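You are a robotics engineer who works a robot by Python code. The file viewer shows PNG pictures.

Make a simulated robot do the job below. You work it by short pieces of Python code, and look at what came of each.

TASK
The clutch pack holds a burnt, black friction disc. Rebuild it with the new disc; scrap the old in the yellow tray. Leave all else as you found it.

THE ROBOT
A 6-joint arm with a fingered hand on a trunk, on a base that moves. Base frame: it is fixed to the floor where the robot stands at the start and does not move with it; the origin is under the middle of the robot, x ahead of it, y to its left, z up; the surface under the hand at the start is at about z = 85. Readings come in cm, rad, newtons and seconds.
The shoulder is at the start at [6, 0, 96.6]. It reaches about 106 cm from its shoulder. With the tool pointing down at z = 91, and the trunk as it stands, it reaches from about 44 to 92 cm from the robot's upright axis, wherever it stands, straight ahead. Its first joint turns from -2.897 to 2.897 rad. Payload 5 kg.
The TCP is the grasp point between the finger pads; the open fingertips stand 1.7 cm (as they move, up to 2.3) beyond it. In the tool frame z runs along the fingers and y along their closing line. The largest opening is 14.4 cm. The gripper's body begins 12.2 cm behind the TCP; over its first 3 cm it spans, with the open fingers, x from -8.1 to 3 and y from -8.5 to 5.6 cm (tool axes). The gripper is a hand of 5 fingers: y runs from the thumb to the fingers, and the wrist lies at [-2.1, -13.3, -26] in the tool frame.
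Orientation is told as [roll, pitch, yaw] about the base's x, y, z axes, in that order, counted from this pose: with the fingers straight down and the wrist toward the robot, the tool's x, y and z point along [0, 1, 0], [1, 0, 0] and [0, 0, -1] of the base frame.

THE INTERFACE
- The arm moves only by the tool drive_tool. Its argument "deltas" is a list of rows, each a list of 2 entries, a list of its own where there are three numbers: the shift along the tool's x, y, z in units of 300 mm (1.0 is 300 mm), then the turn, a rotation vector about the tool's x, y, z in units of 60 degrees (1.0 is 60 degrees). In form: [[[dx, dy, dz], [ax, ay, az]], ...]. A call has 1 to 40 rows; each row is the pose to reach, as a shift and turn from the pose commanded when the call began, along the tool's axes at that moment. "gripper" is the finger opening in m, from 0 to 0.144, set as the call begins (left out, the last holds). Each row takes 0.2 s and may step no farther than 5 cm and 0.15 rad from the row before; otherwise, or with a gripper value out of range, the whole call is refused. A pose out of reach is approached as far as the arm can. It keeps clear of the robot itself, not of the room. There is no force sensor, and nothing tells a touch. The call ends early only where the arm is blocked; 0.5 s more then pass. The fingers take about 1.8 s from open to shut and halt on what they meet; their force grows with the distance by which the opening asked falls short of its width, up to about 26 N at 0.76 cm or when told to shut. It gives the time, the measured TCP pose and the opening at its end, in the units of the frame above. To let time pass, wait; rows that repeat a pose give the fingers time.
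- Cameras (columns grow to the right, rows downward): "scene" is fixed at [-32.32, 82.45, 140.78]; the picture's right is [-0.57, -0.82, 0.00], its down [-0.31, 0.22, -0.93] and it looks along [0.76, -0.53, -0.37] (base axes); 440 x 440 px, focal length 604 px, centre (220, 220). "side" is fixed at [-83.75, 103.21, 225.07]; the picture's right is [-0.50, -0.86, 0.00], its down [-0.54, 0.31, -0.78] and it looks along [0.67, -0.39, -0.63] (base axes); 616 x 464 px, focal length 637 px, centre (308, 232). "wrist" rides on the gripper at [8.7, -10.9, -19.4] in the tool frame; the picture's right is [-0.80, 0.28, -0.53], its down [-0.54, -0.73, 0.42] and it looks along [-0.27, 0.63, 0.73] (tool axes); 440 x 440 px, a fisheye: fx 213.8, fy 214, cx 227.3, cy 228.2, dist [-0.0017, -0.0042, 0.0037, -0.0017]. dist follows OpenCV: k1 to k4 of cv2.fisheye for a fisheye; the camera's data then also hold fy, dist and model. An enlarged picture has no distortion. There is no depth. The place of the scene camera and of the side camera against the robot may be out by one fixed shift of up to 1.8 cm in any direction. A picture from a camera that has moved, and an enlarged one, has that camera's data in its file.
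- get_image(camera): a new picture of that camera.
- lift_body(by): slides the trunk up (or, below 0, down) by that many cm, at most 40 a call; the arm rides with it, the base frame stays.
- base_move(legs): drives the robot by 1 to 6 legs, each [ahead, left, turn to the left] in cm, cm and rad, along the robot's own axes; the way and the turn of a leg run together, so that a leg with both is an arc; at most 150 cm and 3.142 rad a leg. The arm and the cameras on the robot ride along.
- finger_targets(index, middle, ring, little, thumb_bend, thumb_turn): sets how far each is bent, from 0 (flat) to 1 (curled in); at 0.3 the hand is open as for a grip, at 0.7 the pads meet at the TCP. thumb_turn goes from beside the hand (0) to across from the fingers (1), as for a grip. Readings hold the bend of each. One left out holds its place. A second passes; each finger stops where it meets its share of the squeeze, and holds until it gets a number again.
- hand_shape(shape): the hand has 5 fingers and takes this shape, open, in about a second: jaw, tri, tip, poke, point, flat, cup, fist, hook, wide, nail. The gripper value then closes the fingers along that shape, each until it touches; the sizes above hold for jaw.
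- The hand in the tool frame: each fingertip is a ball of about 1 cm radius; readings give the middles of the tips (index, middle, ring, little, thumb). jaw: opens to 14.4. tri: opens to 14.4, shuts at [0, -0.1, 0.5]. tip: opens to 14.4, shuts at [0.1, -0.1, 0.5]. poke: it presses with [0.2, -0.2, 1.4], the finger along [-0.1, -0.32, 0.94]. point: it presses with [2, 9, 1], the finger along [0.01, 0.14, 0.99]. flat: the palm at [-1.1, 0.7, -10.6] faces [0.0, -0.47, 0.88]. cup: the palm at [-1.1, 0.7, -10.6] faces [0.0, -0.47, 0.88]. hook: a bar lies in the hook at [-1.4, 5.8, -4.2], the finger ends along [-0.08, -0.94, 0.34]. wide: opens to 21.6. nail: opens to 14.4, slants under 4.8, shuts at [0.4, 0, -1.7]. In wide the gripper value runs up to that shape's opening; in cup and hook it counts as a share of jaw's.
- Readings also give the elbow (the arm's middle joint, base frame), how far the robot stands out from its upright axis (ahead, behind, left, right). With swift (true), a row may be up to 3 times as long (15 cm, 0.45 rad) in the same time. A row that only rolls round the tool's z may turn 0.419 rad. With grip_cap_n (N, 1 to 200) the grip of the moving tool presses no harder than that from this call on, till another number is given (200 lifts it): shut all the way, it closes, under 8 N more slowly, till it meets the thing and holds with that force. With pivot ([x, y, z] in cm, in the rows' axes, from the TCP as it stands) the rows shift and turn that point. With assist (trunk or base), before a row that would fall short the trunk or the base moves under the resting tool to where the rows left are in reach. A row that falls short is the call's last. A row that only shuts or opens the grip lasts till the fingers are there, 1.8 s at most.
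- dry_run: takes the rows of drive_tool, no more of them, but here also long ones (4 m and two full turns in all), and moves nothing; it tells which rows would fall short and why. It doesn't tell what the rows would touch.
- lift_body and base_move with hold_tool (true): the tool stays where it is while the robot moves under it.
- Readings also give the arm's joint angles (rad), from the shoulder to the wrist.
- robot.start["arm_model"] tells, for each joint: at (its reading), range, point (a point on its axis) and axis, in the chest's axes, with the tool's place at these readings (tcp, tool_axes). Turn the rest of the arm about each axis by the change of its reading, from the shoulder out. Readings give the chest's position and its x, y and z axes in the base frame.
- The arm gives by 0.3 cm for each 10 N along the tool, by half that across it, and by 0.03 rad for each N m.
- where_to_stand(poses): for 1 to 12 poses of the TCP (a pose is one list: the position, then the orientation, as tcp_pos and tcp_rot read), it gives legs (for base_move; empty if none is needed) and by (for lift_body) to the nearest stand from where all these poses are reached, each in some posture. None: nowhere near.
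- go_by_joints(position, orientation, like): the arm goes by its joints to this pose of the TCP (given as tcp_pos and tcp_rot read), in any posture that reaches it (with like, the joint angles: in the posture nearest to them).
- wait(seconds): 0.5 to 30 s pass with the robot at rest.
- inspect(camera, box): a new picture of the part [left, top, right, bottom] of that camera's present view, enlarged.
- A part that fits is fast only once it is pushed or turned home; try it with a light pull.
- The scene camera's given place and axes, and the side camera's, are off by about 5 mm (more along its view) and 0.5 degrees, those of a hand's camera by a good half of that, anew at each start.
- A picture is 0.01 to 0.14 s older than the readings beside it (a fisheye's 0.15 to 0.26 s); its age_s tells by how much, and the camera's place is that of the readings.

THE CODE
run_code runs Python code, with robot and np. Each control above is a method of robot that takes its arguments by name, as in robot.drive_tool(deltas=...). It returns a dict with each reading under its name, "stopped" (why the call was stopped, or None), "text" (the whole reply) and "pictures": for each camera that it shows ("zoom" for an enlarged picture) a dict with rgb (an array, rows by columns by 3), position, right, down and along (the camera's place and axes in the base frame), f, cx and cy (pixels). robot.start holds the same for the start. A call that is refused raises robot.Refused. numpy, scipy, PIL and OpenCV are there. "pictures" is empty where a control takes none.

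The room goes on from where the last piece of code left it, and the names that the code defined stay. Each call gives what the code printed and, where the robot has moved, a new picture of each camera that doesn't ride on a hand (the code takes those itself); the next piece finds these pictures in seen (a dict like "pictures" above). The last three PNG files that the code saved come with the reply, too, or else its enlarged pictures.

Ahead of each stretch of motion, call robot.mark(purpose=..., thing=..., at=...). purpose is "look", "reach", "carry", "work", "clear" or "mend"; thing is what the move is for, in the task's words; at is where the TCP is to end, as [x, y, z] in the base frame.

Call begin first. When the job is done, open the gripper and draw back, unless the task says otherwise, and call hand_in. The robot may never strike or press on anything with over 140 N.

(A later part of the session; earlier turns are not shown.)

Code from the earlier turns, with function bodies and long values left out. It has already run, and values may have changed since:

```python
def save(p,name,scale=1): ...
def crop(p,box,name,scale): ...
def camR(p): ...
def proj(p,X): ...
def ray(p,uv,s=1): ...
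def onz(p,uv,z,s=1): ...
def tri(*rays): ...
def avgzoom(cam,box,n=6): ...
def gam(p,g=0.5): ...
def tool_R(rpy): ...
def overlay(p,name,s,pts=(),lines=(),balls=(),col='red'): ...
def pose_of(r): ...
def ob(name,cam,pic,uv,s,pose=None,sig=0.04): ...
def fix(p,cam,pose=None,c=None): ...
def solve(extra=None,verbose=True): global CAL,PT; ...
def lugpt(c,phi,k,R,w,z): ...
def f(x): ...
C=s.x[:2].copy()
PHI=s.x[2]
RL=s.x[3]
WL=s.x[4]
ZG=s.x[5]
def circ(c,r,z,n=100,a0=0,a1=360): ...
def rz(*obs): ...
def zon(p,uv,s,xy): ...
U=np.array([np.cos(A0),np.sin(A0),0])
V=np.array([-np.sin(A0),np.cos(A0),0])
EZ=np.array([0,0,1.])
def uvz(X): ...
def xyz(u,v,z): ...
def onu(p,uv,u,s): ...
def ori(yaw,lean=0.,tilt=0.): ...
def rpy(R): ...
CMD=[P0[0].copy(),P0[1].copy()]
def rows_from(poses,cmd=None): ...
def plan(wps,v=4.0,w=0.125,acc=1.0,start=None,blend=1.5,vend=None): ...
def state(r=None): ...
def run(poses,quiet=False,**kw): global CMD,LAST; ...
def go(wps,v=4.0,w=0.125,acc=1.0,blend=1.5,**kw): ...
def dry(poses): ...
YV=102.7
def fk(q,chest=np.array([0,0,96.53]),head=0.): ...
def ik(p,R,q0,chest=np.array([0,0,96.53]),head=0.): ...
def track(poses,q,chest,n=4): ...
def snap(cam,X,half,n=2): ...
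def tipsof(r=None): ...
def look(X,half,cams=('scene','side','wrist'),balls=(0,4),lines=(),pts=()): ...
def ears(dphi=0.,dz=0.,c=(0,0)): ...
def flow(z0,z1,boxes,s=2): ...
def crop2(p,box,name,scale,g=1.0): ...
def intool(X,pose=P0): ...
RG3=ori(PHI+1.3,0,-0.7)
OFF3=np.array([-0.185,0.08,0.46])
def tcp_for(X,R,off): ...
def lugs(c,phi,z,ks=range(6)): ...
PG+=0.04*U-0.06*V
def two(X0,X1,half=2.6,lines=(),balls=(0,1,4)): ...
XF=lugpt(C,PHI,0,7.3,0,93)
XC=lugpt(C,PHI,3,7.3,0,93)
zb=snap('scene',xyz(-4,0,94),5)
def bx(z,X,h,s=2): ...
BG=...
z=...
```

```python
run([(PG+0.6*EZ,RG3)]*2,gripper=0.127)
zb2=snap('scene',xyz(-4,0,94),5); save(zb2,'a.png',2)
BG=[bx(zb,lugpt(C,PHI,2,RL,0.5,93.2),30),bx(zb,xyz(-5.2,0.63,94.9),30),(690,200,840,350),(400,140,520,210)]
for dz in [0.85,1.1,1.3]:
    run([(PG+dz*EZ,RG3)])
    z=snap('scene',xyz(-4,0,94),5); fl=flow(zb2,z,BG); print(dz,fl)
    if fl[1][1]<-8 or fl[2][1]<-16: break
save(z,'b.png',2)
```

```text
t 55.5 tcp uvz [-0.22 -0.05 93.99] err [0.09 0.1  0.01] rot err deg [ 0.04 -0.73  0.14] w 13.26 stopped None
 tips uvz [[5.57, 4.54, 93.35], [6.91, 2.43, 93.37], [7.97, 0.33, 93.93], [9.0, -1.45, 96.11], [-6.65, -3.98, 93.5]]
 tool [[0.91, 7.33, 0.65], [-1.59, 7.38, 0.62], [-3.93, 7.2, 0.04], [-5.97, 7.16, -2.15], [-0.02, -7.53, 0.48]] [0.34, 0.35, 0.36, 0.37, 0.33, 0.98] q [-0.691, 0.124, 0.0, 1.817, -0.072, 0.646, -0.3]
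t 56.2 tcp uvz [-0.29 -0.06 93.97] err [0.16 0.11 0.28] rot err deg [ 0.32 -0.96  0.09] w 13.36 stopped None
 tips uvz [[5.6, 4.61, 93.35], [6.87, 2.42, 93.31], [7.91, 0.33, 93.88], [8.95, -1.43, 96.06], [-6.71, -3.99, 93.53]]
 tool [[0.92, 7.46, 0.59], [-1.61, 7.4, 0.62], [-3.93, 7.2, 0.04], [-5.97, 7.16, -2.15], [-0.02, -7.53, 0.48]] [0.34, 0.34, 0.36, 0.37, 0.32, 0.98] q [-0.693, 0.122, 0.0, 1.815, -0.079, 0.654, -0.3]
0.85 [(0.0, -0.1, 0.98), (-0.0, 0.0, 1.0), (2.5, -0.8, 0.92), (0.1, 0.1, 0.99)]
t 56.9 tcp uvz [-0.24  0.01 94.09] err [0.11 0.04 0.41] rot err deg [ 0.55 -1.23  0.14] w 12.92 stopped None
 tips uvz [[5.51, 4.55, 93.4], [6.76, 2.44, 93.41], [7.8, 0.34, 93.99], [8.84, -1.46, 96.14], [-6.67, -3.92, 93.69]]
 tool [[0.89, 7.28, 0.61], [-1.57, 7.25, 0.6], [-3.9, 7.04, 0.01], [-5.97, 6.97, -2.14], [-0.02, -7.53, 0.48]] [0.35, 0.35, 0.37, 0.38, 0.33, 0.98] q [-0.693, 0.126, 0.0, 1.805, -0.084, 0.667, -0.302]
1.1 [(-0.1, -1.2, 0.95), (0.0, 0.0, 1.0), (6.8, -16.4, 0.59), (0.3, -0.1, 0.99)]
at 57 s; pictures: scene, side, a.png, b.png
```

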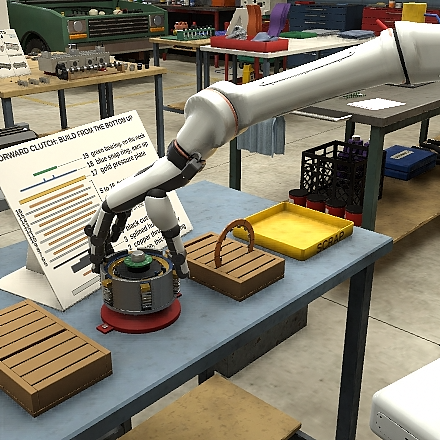

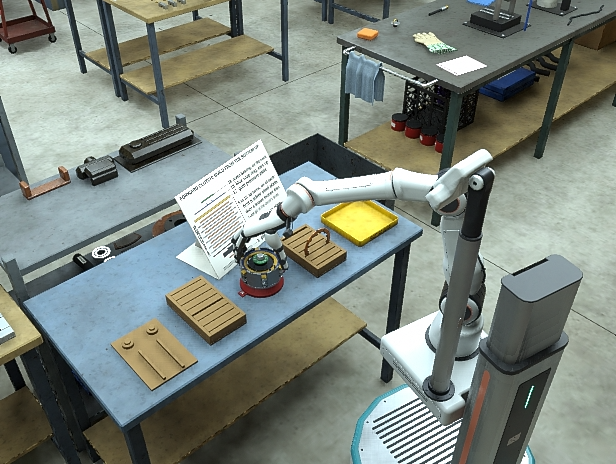

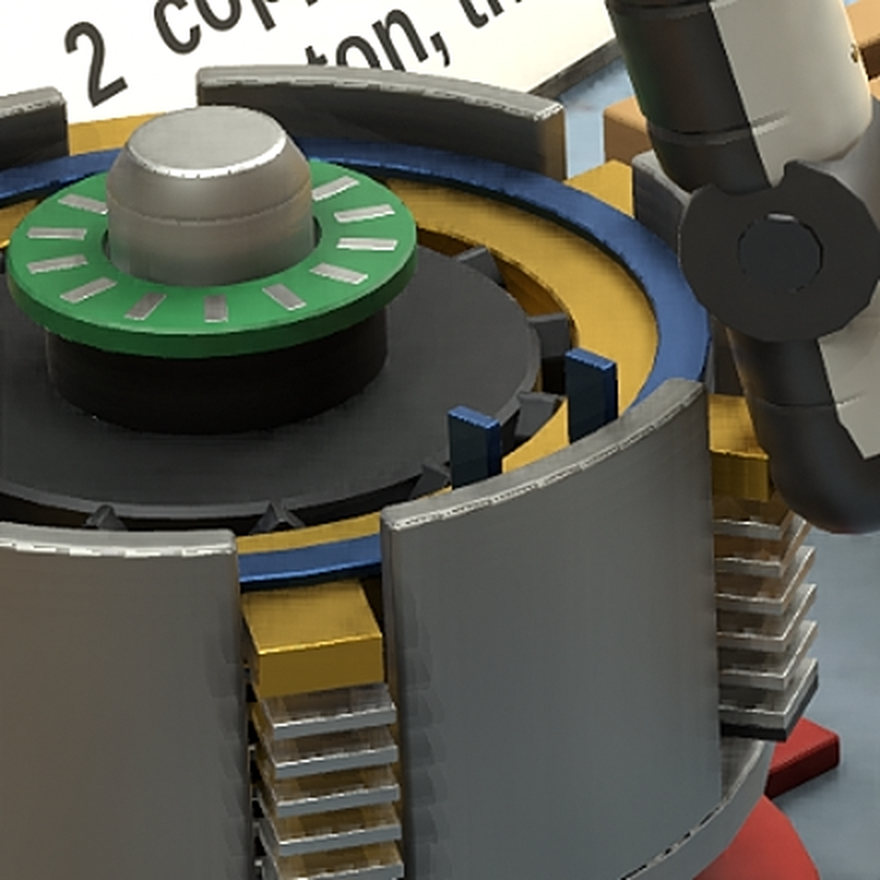

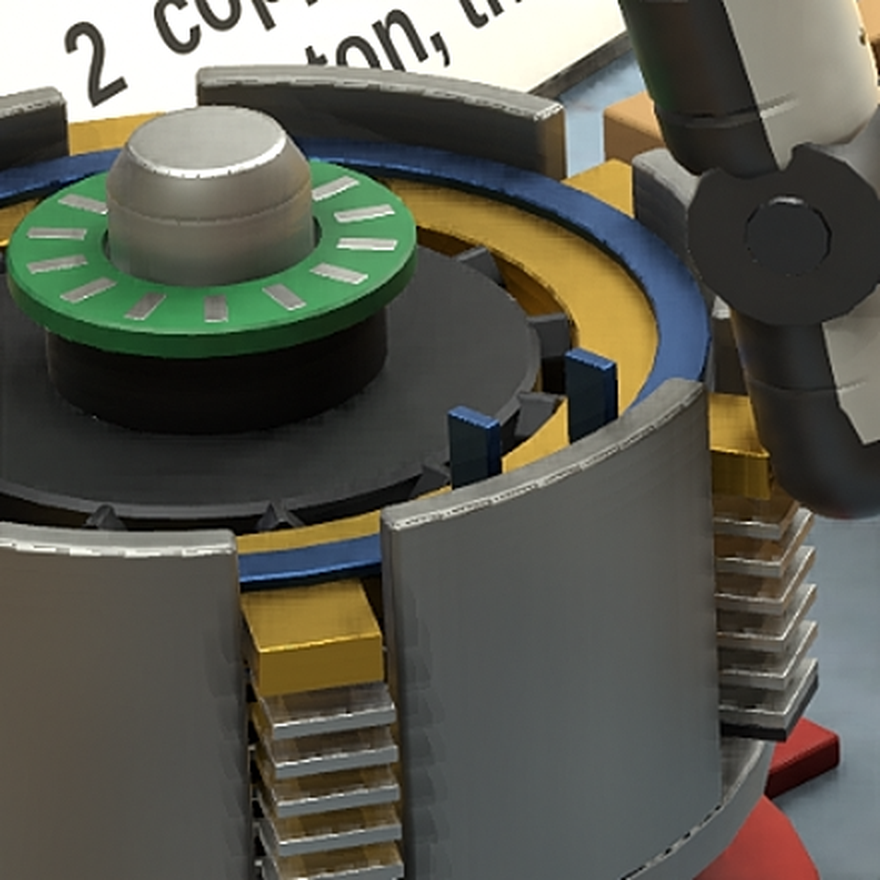

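```python
robot.mark(purpose='clear',thing='gold pressure plate',at=list(PG+7*EZ))
run([(PG+0.5*EZ,RG3)],quiet=True)
run([(PG+0.5*EZ,RG3)],gripper=0.15,quiet=True)
robot.mark(purpose='mend',thing='blue snap ring: pinch its ears with the nails',at=list(xyz(-5.2,-0.3,95)))
RN=ori(YV+2.8,0,0)
go([(PG+4.5*EZ,RG3),(xyz(-4,-0.2,100.5),RN)],blend=1.0,quiet=True)
LAST=robot.hand_shape(shape='nail'); state()
go([(xyz(-5.0,-0.3,98.5),RN,0.4)],acc=0.3,gripper=0.03,grip_cap_n=200)
N1=look(xyz(-5,0,98.5),5.5,lines=ears(2.9))
```

```text
t 63.6 tcp uvz [ -3.87  -0.34 100.66] err [-0.13  0.14 -0.16] rot err deg [0.11 0.01 0.19] w 13.17 stopped None
 tips uvz [[-4.39, 7.7, 100.28], [-2.57, -0.76, 106.74], [-0.24, -1.24, 107.85], [1.38, -1.28, 108.83], [-3.5, -8.66, 100.37]]
 tool [[0.13, 8.06, 0.36], [-1.28, -0.49, -6.08], [-3.59, -1.08, -7.19], [-5.2, -1.2, -8.17], [0.02, -8.33, 0.31]] [0.3, 0.91, 0.92, 0.93, 0.33, 0.97] q [-0.539, 0.281, 0.0, 1.45, 0.204, 1.52, -1.894]
t 66.0 tcp uvz [-4.92 -0.31 98.48] err [-0.08  0.01  0.02] rot err deg [ 0.18 -0.11  0.08] w 3.89 stopped None
 tips uvz [[-5.42, 1.93, 100.17], [-3.64, -0.75, 105.3], [-1.31, -1.11, 106.37], [0.46, -1.2, 107.28], [-5.0, -3.53, 99.97]]
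 tool [[0.39, 2.26, -1.7], [-1.25, -0.52, -6.82], [-3.55, -1.0, -7.89], [-5.32, -1.18, -8.81], [0.24, -3.21, -1.48]] [0.72, 0.93, 0.95, 0.97, 0.48, 1.0] q [-0.545, 0.262, 0.0, 1.525, 0.237, 1.463, -1.904]
at 66 s; pictures: scene, side, a.png, b.png, c.png
```

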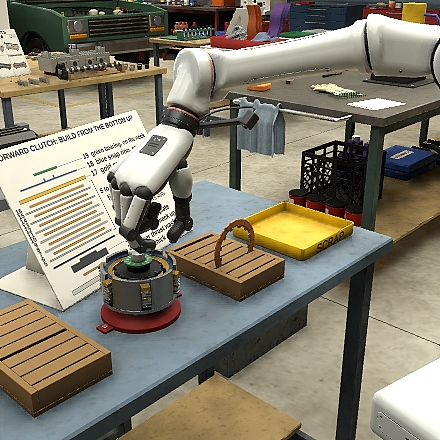

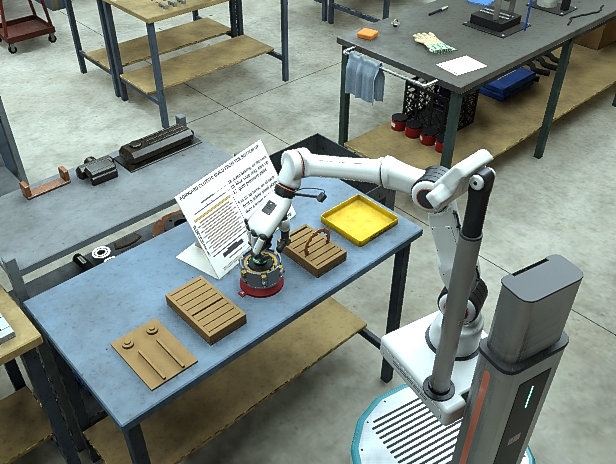

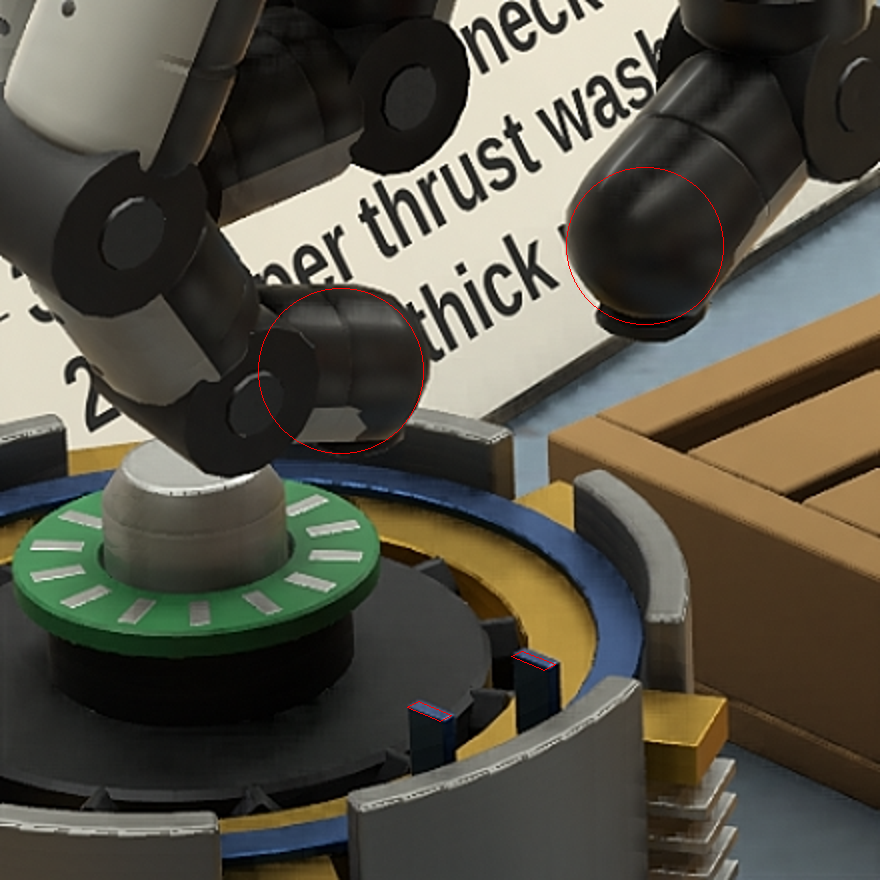

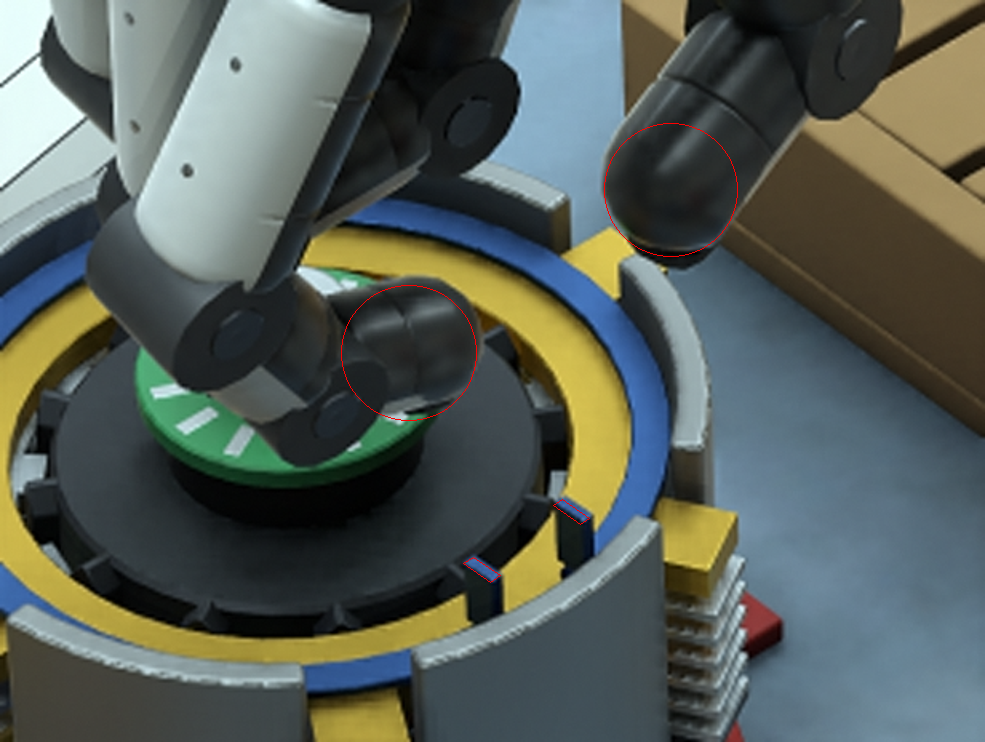

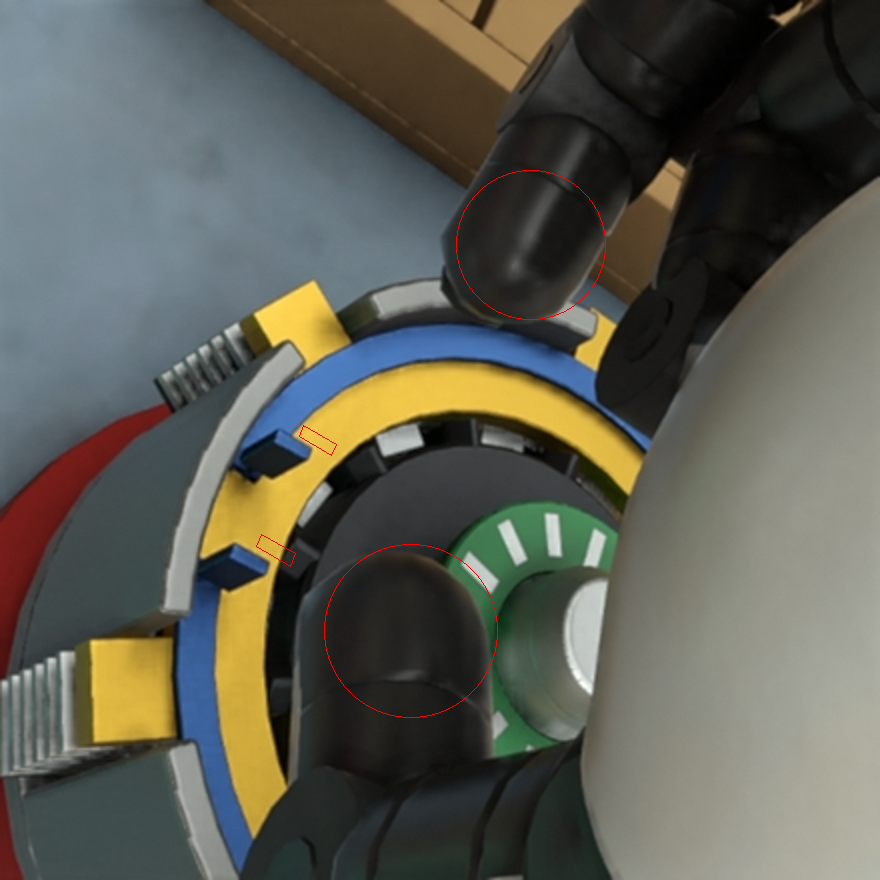

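```python
T=tipsof()
def axes(X): return [np.array([X,X+V]),np.array([X,X-V]),np.array([X,X-EZ*1.5]),np.array([X,X+U*.5])]
za=snap('scene',T[0]-0.3*EZ,2.2,n=5); overlay(gam(za,0.5),'a.png',2,balls=[(T[0],1)],lines=axes(T[0]))
zb_=snap('scene',T[4]-0.3*EZ,2.2,n=5); overlay(gam(zb_,0.5),'b.png',2,balls=[(T[4],1)],lines=axes(T[4]))
zc=snap('side',(T[0]+T[4])/2,3.6,n=5); overlay(gam(zc,0.5),'c.png',1.6,balls=[(T[0],1),(T[4],1)],lines=axes(T[0])+axes(T[4]))
```

```text
at 66 s; pictures: a.png, b.png, c.png
```

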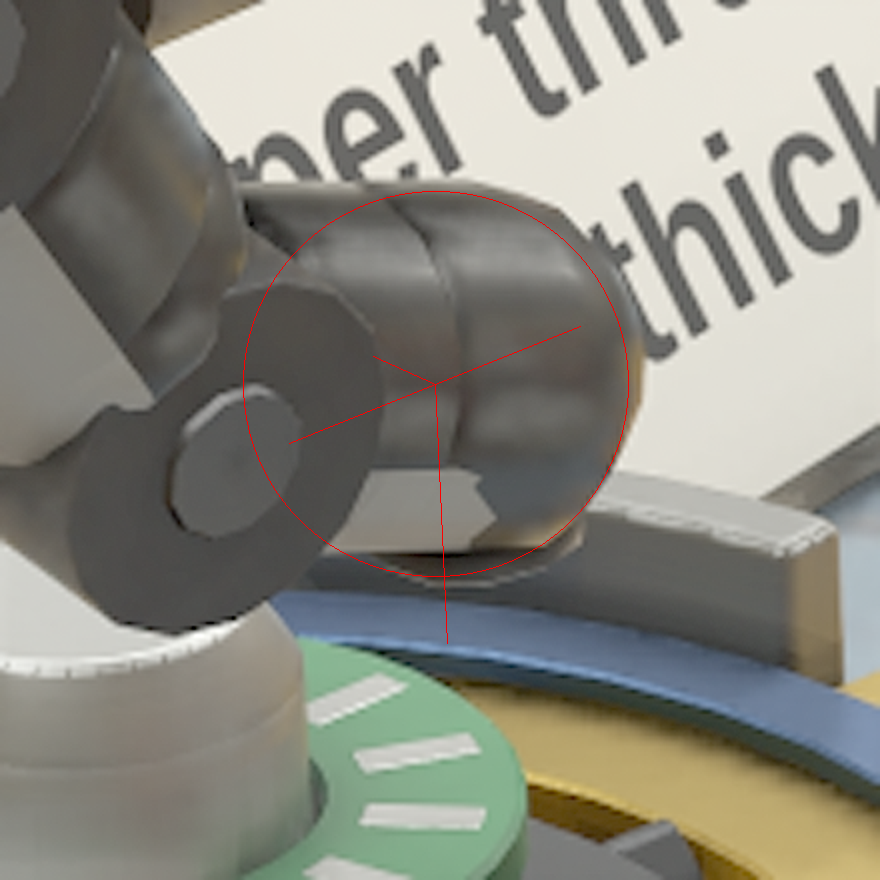

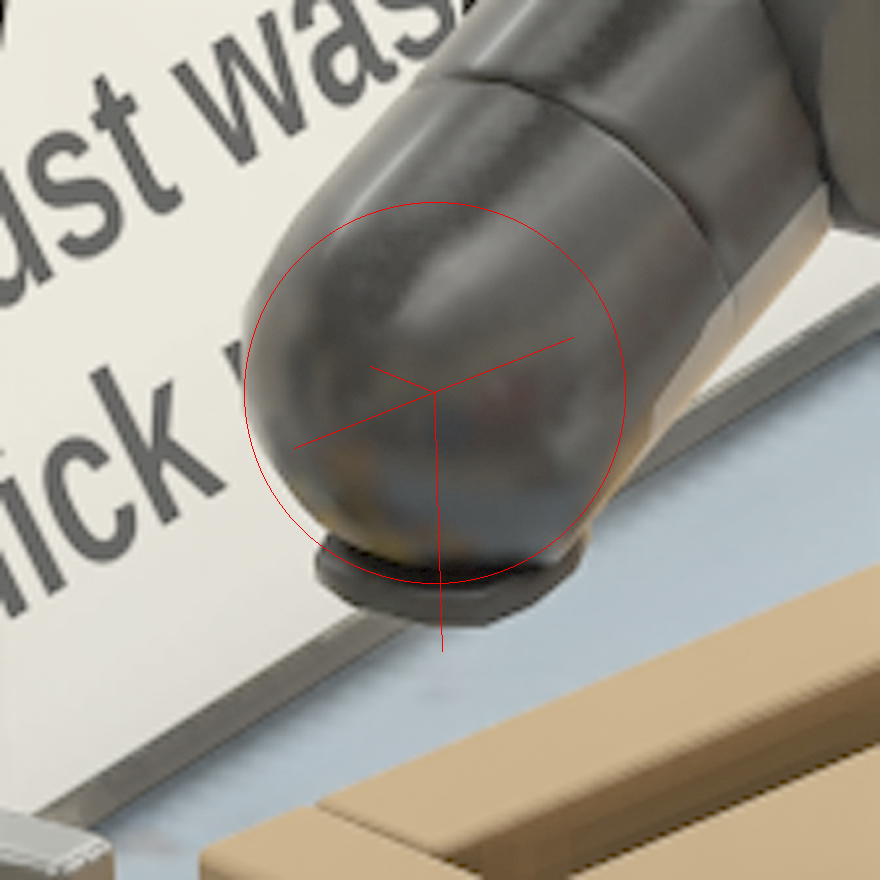

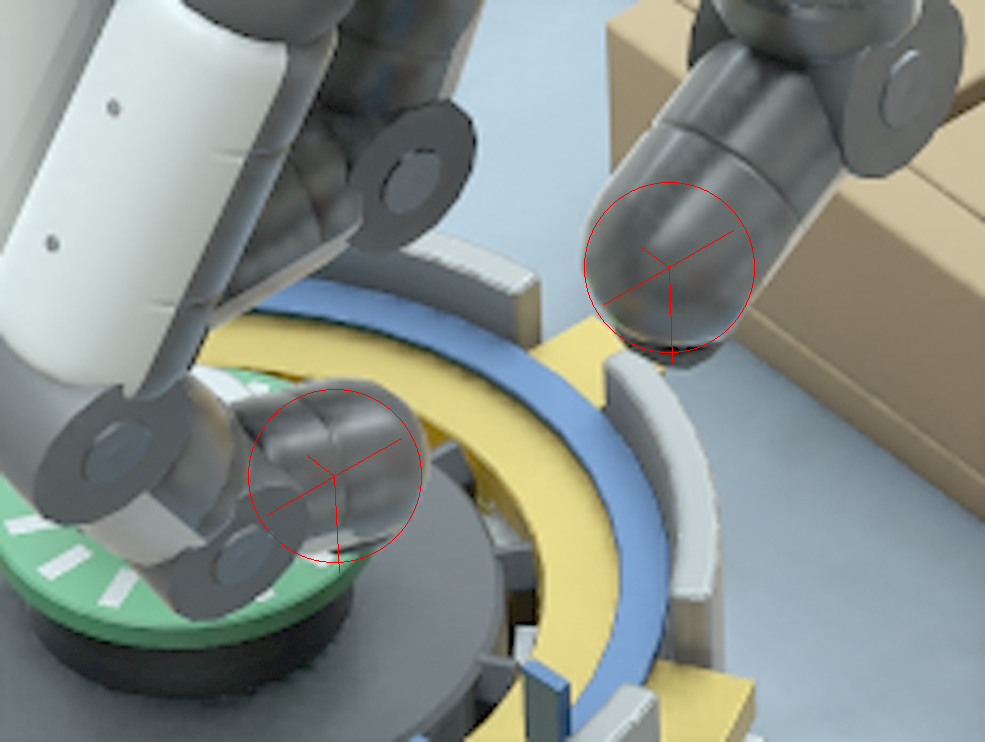

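```python
robot.mark(purpose='reach',thing='blue snap ring, by its ears',at=list(xyz(-4.9,-0.1,94.1)))
RN=ori(YV+2.9,0,5); OFFN=np.array([0.35,-0.18,-1.63])
PN=tcp_for(xyz(-5.2,-0.33,95.73),RN,OFFN)
go([(PN+0.7*EZ,RN,1.0)],acc=0.5,gripper=0.019)
N2=look(xyz(-5,-0.3,95.5),3.3,lines=ears(2.9))
```

```text
t 67.7 tcp uvz [-4.7  -0.29 94.81] err [-0.15  0.02 -0.02] rot err deg [-0.3  -0.07  0.41] w 1.84 stopped None
 tips uvz [[-5.17, 1.85, 96.29], [-3.55, -0.22, 101.52], [-1.23, -0.46, 102.72], [0.42, -0.58, 103.66], [-4.94, -2.23, 96.76]]
 tool [[0.37, 2.03, -1.65], [-1.15, -0.53, -6.69], [-3.45, -0.97, -7.86], [-5.1, -1.24, -8.78], [0.33, -2.08, -1.79]] [0.72, 0.93, 0.95, 0.96, 0.5, 1.0] q [-0.581, 0.291, 0.0, 1.552, 0.19, 1.388, -1.848]
at 68 s; pictures: scene, side, a.png, b.png, c.png
```

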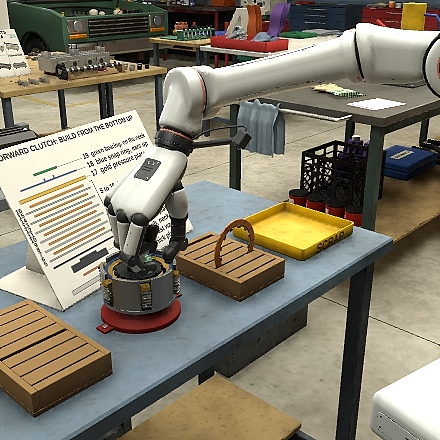

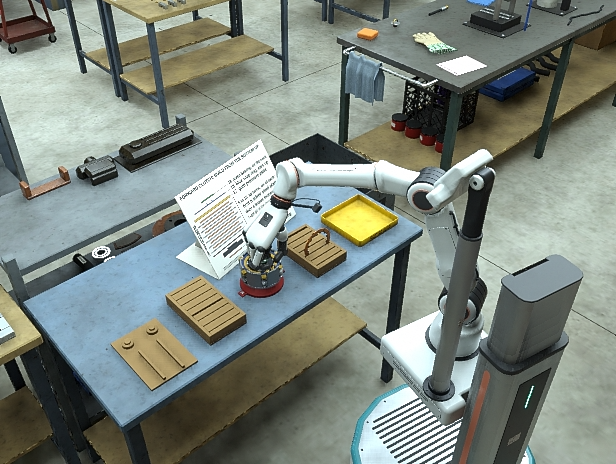

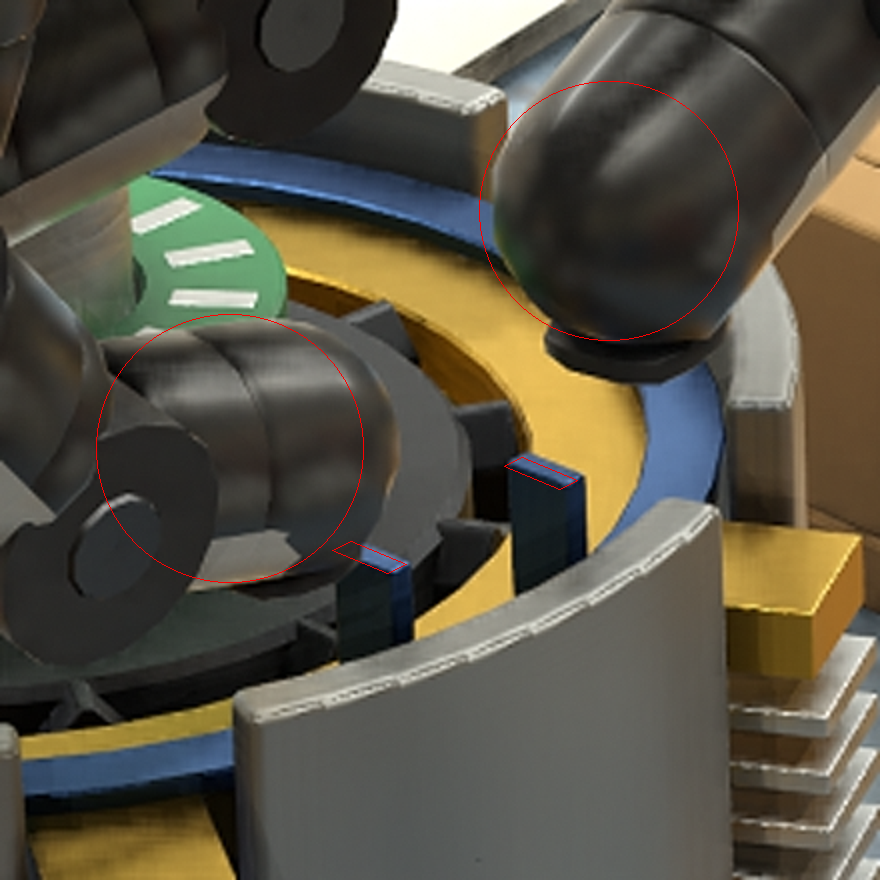

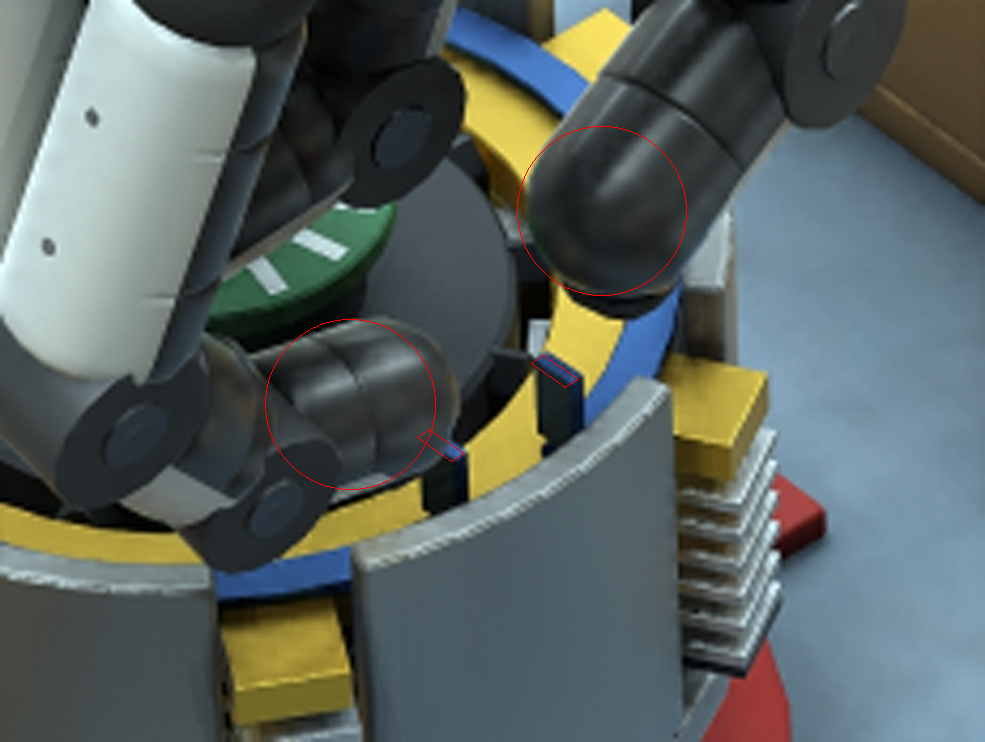

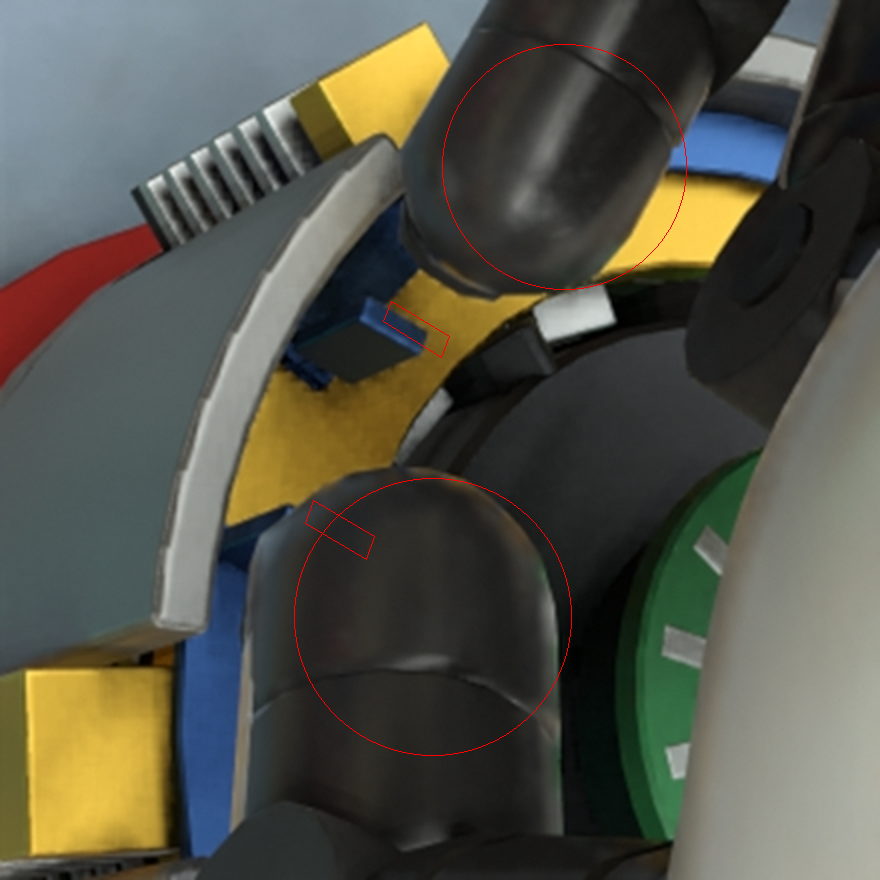

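```python
RN=ori(YV+2.9,0,1); PN=tcp_for(xyz(-5.25,-0.33,95.66),RN,OFFN)
go([(PN,RN,0.5)],acc=0.4,quiet=True)
robot.mark(purpose='work',thing='blue snap ring: squeeze its ears',at=list(PN))
z0=snap('scene',xyz(-5,-0.3,95),3.3)
run([(PN,RN)]*3,gripper=0.0,grip_cap_n=7)
N3=look(xyz(-5,-0.3,95),3.3,cams=('scene','wrist'),lines=ears(2.9),balls=())
overlay(z0,'c.png',2,lines=ears(2.9))
```

```text
t 70.7 tcp uvz [-4.85 -0.23 94.3 ] err [-0.06  0.07 -0.27] rot err deg [-0.13 -0.29  0.3 ] w 1.31 stopped None
 tips uvz [[-5.32, 1.47, 95.81], [-3.64, -0.64, 102.19], [-1.26, -0.73, 103.12], [0.41, -0.86, 103.94], [-5.02, -2.02, 96.03]]
 tool [[0.39, 1.69, -1.53], [-1.15, -0.59, -7.89], [-3.52, -0.81, -8.83], [-5.18, -1.03, -9.65], [0.26, -1.81, -1.7]] [0.73, 0.99, 1.0, 1.0, 0.51, 1.0] q [-0.553, 0.29, 0.0, 1.592, 0.284, 1.365, -1.918]
at 71 s; pictures: scene, side, a.png, b.png, c.png
```

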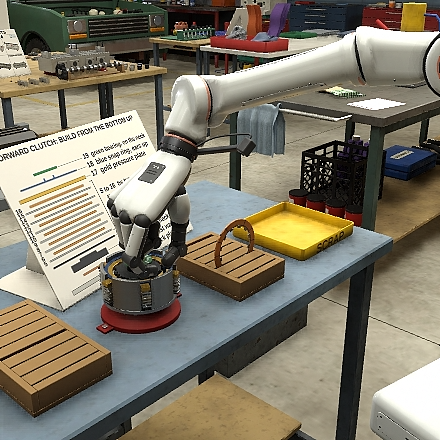

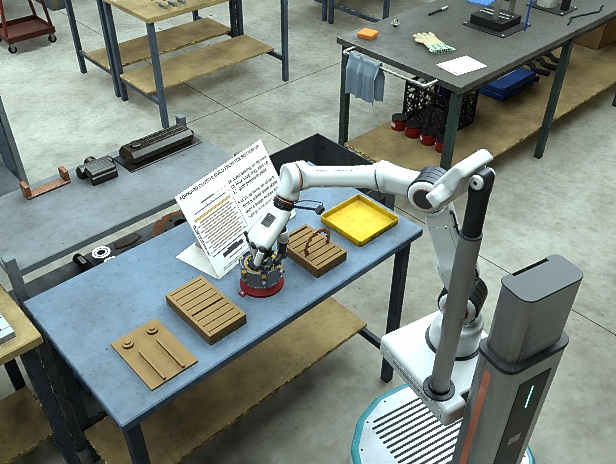

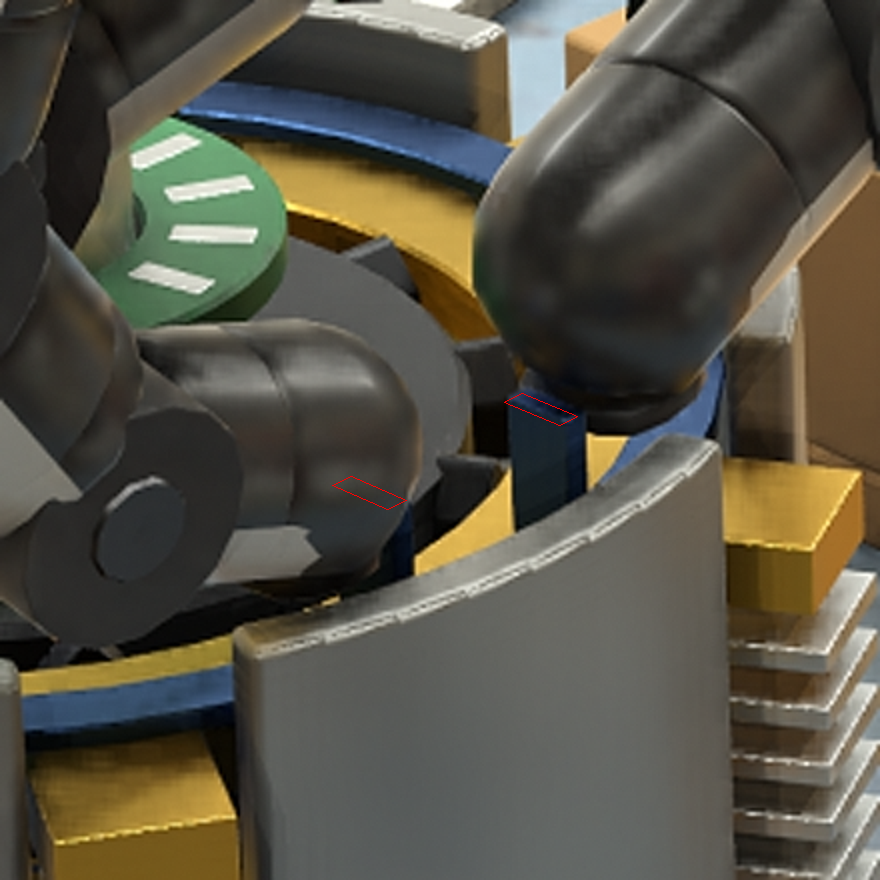

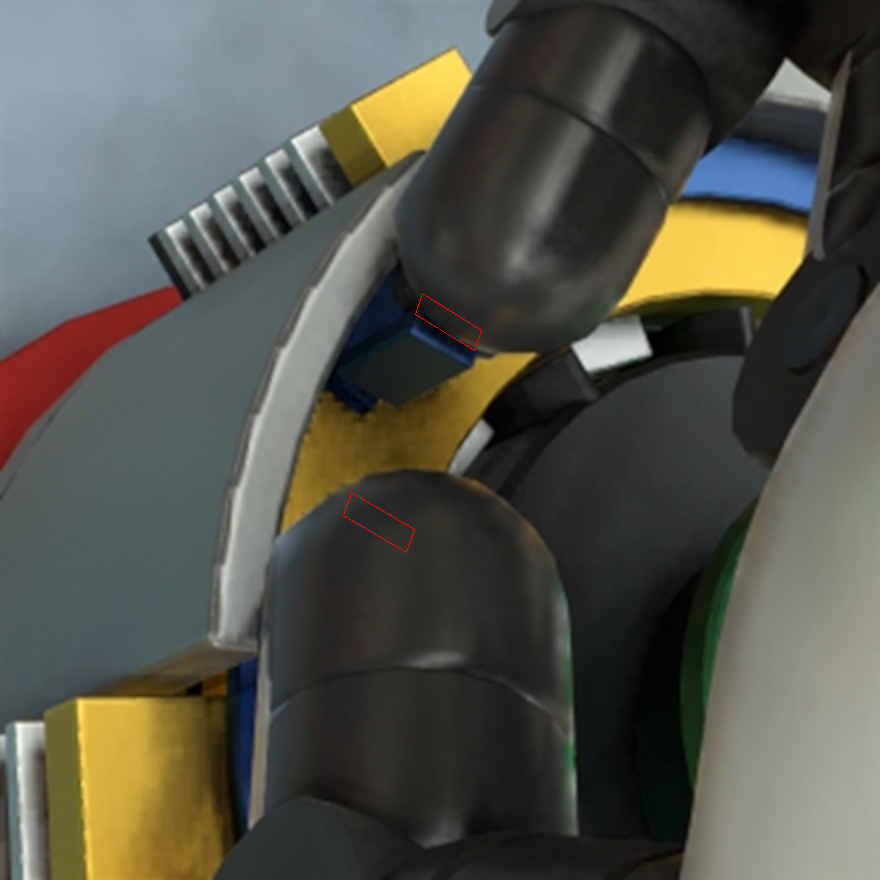

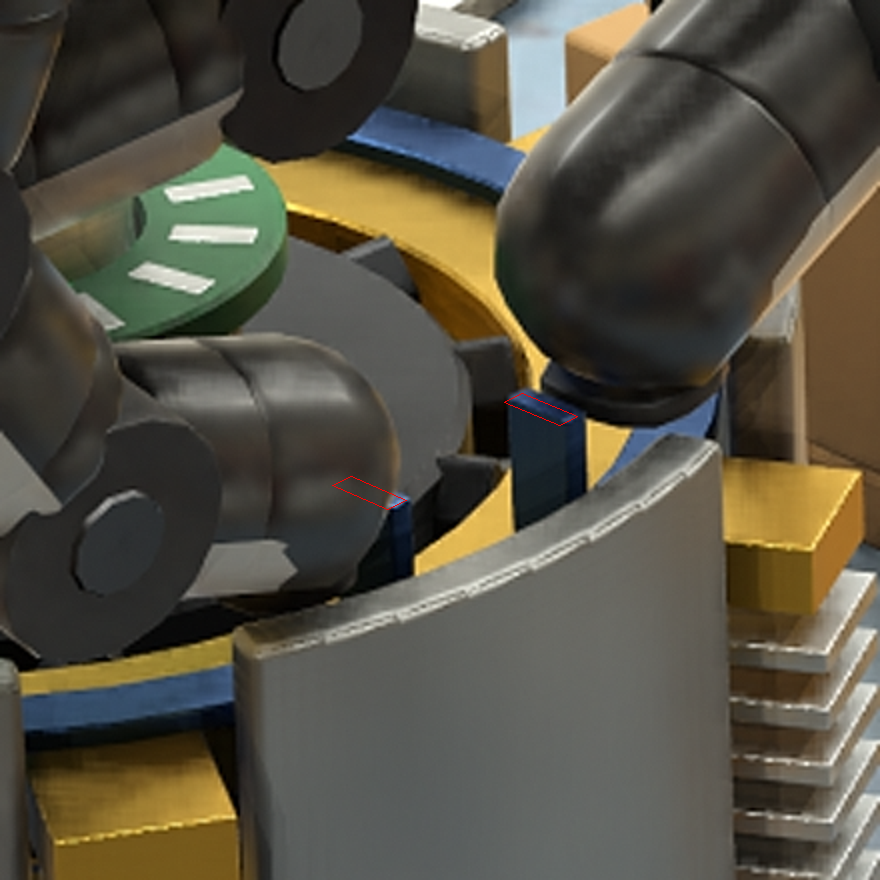

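```python
zb=N3[0]; BN=[(40,670,225,760),(500,430,600,520),(180,330,400,560),(520,130,760,400)]
for cap,dz in [(12,0.2),(16,0.28),(20,0.28),(25,0.28)]:
    run([(PN+dz*EZ,RN)]*2,gripper=0.0,grip_cap_n=cap,quiet=True)
    z=snap('scene',xyz(-5,-0.3,95),3.3); fl=flow(zb,z,BN); print(cap,fl,LAST['width'],uvz(LAST['tcp_pos']))
    if abs(fl[0][1])>2.5 or fl[2][1]<-22 or fl[3][1]<-22: break
N4=look(xyz(-5,-0.3,95),3.3,cams=('scene','wrist'),lines=ears(2.9),balls=())
```

```text
12 [(-0.2, 0.0, 0.99), (0.1, -0.7, 0.99), (3.9, -0.3, 0.98), (-2.0, -0.6, 0.99)] 1.22 [-4.75 -0.2  94.27]
16 [(-0.7, -0.0, 0.99), (0.0, -0.4, 0.99), (0.9, -3.4, 0.98), (-2.5, -1.0, 0.99)] 1.16 [-4.8  -0.21 94.29]
20 [(-1.1, 0.1, 0.99), (0.0, -0.5, 0.99), (1.3, -4.0, 0.98), (-2.2, -1.8, 0.99)] 1.13 [-4.79 -0.21 94.3 ]
25 [(-0.9, -0.1, 0.99), (-0.0, -0.5, 0.99), (2.0, -5.9, 0.98), (-3.6, -1.8, 0.98)] 0.97 [-4.81 -0.2  94.34]
at 73 s; pictures: scene, side, a.png, b.png
```

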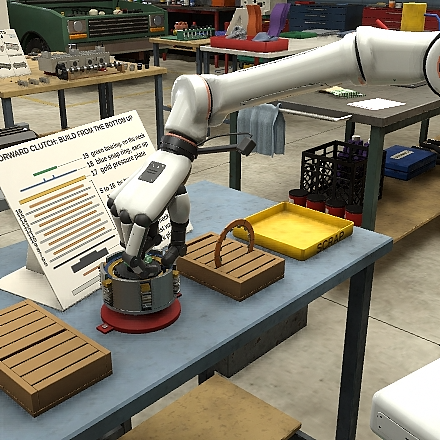

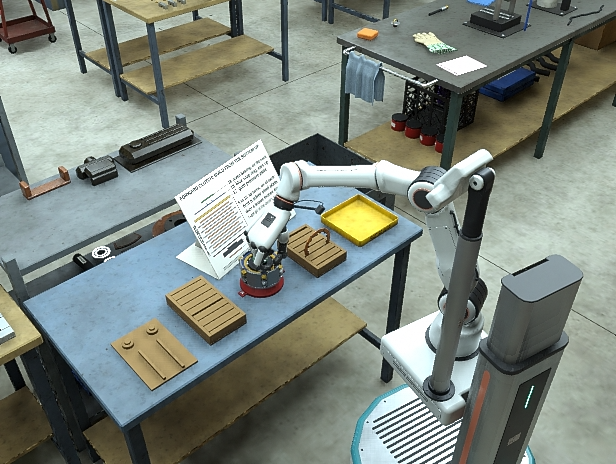

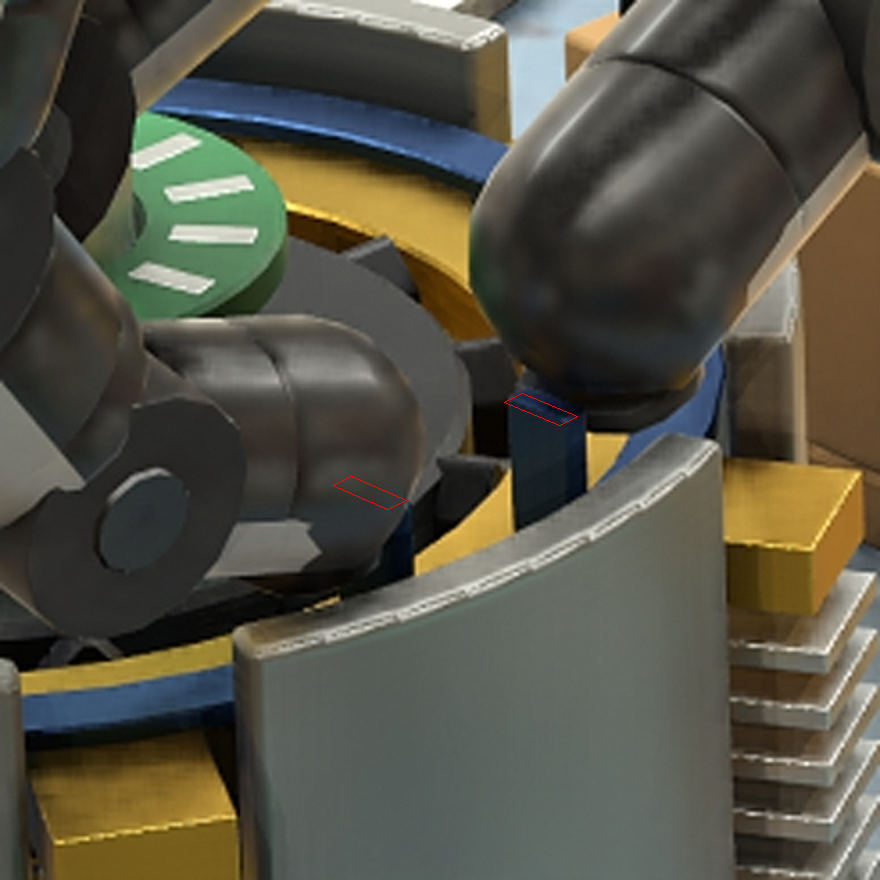

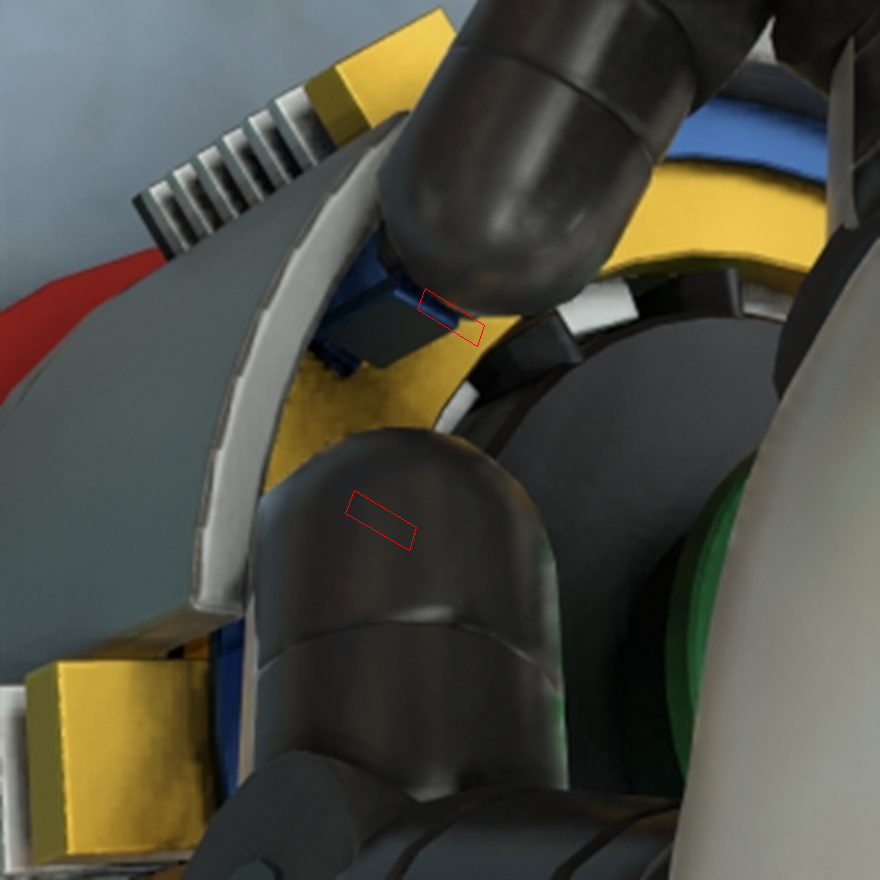

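```python
robot.mark(purpose='work',thing='blue snap ring: lift it out by its ears',at=list(PN+1.2*EZ))
zb=N4[0]
for dz in [0.48,0.68,0.88,1.08]:
    run([(PN+dz*EZ,RN)],quiet=True)
    z=snap('scene',xyz(-5,-0.3,95),3.3); fl=flow(zb,z,BN); print(dz,fl,LAST['width'],uvz(LAST['tcp_pos']),uvz(CMD[0]))
    if abs(fl[0][1])>6 or fl[2][1]<-14 or fl[3][1]<-14: break
N5=look(xyz(-5,-0.3,95),3.3,cams=('scene',),lines=ears(2.9),balls=())
z=snap('scene',xyz(0,0,94.5),8); save(z,'b.png',2)
```

```text
0.48 [(177.7, -338.9, 0.81), (-4.6, 2.9, 0.78), (-9.9, -38.0, 0.99), (-8.5, -36.8, 0.91)] 0.98 [-4.82 -0.04 94.56] [-4.91 -0.16 94.51]
at 74 s; pictures: scene, side, a.png, b.png
```

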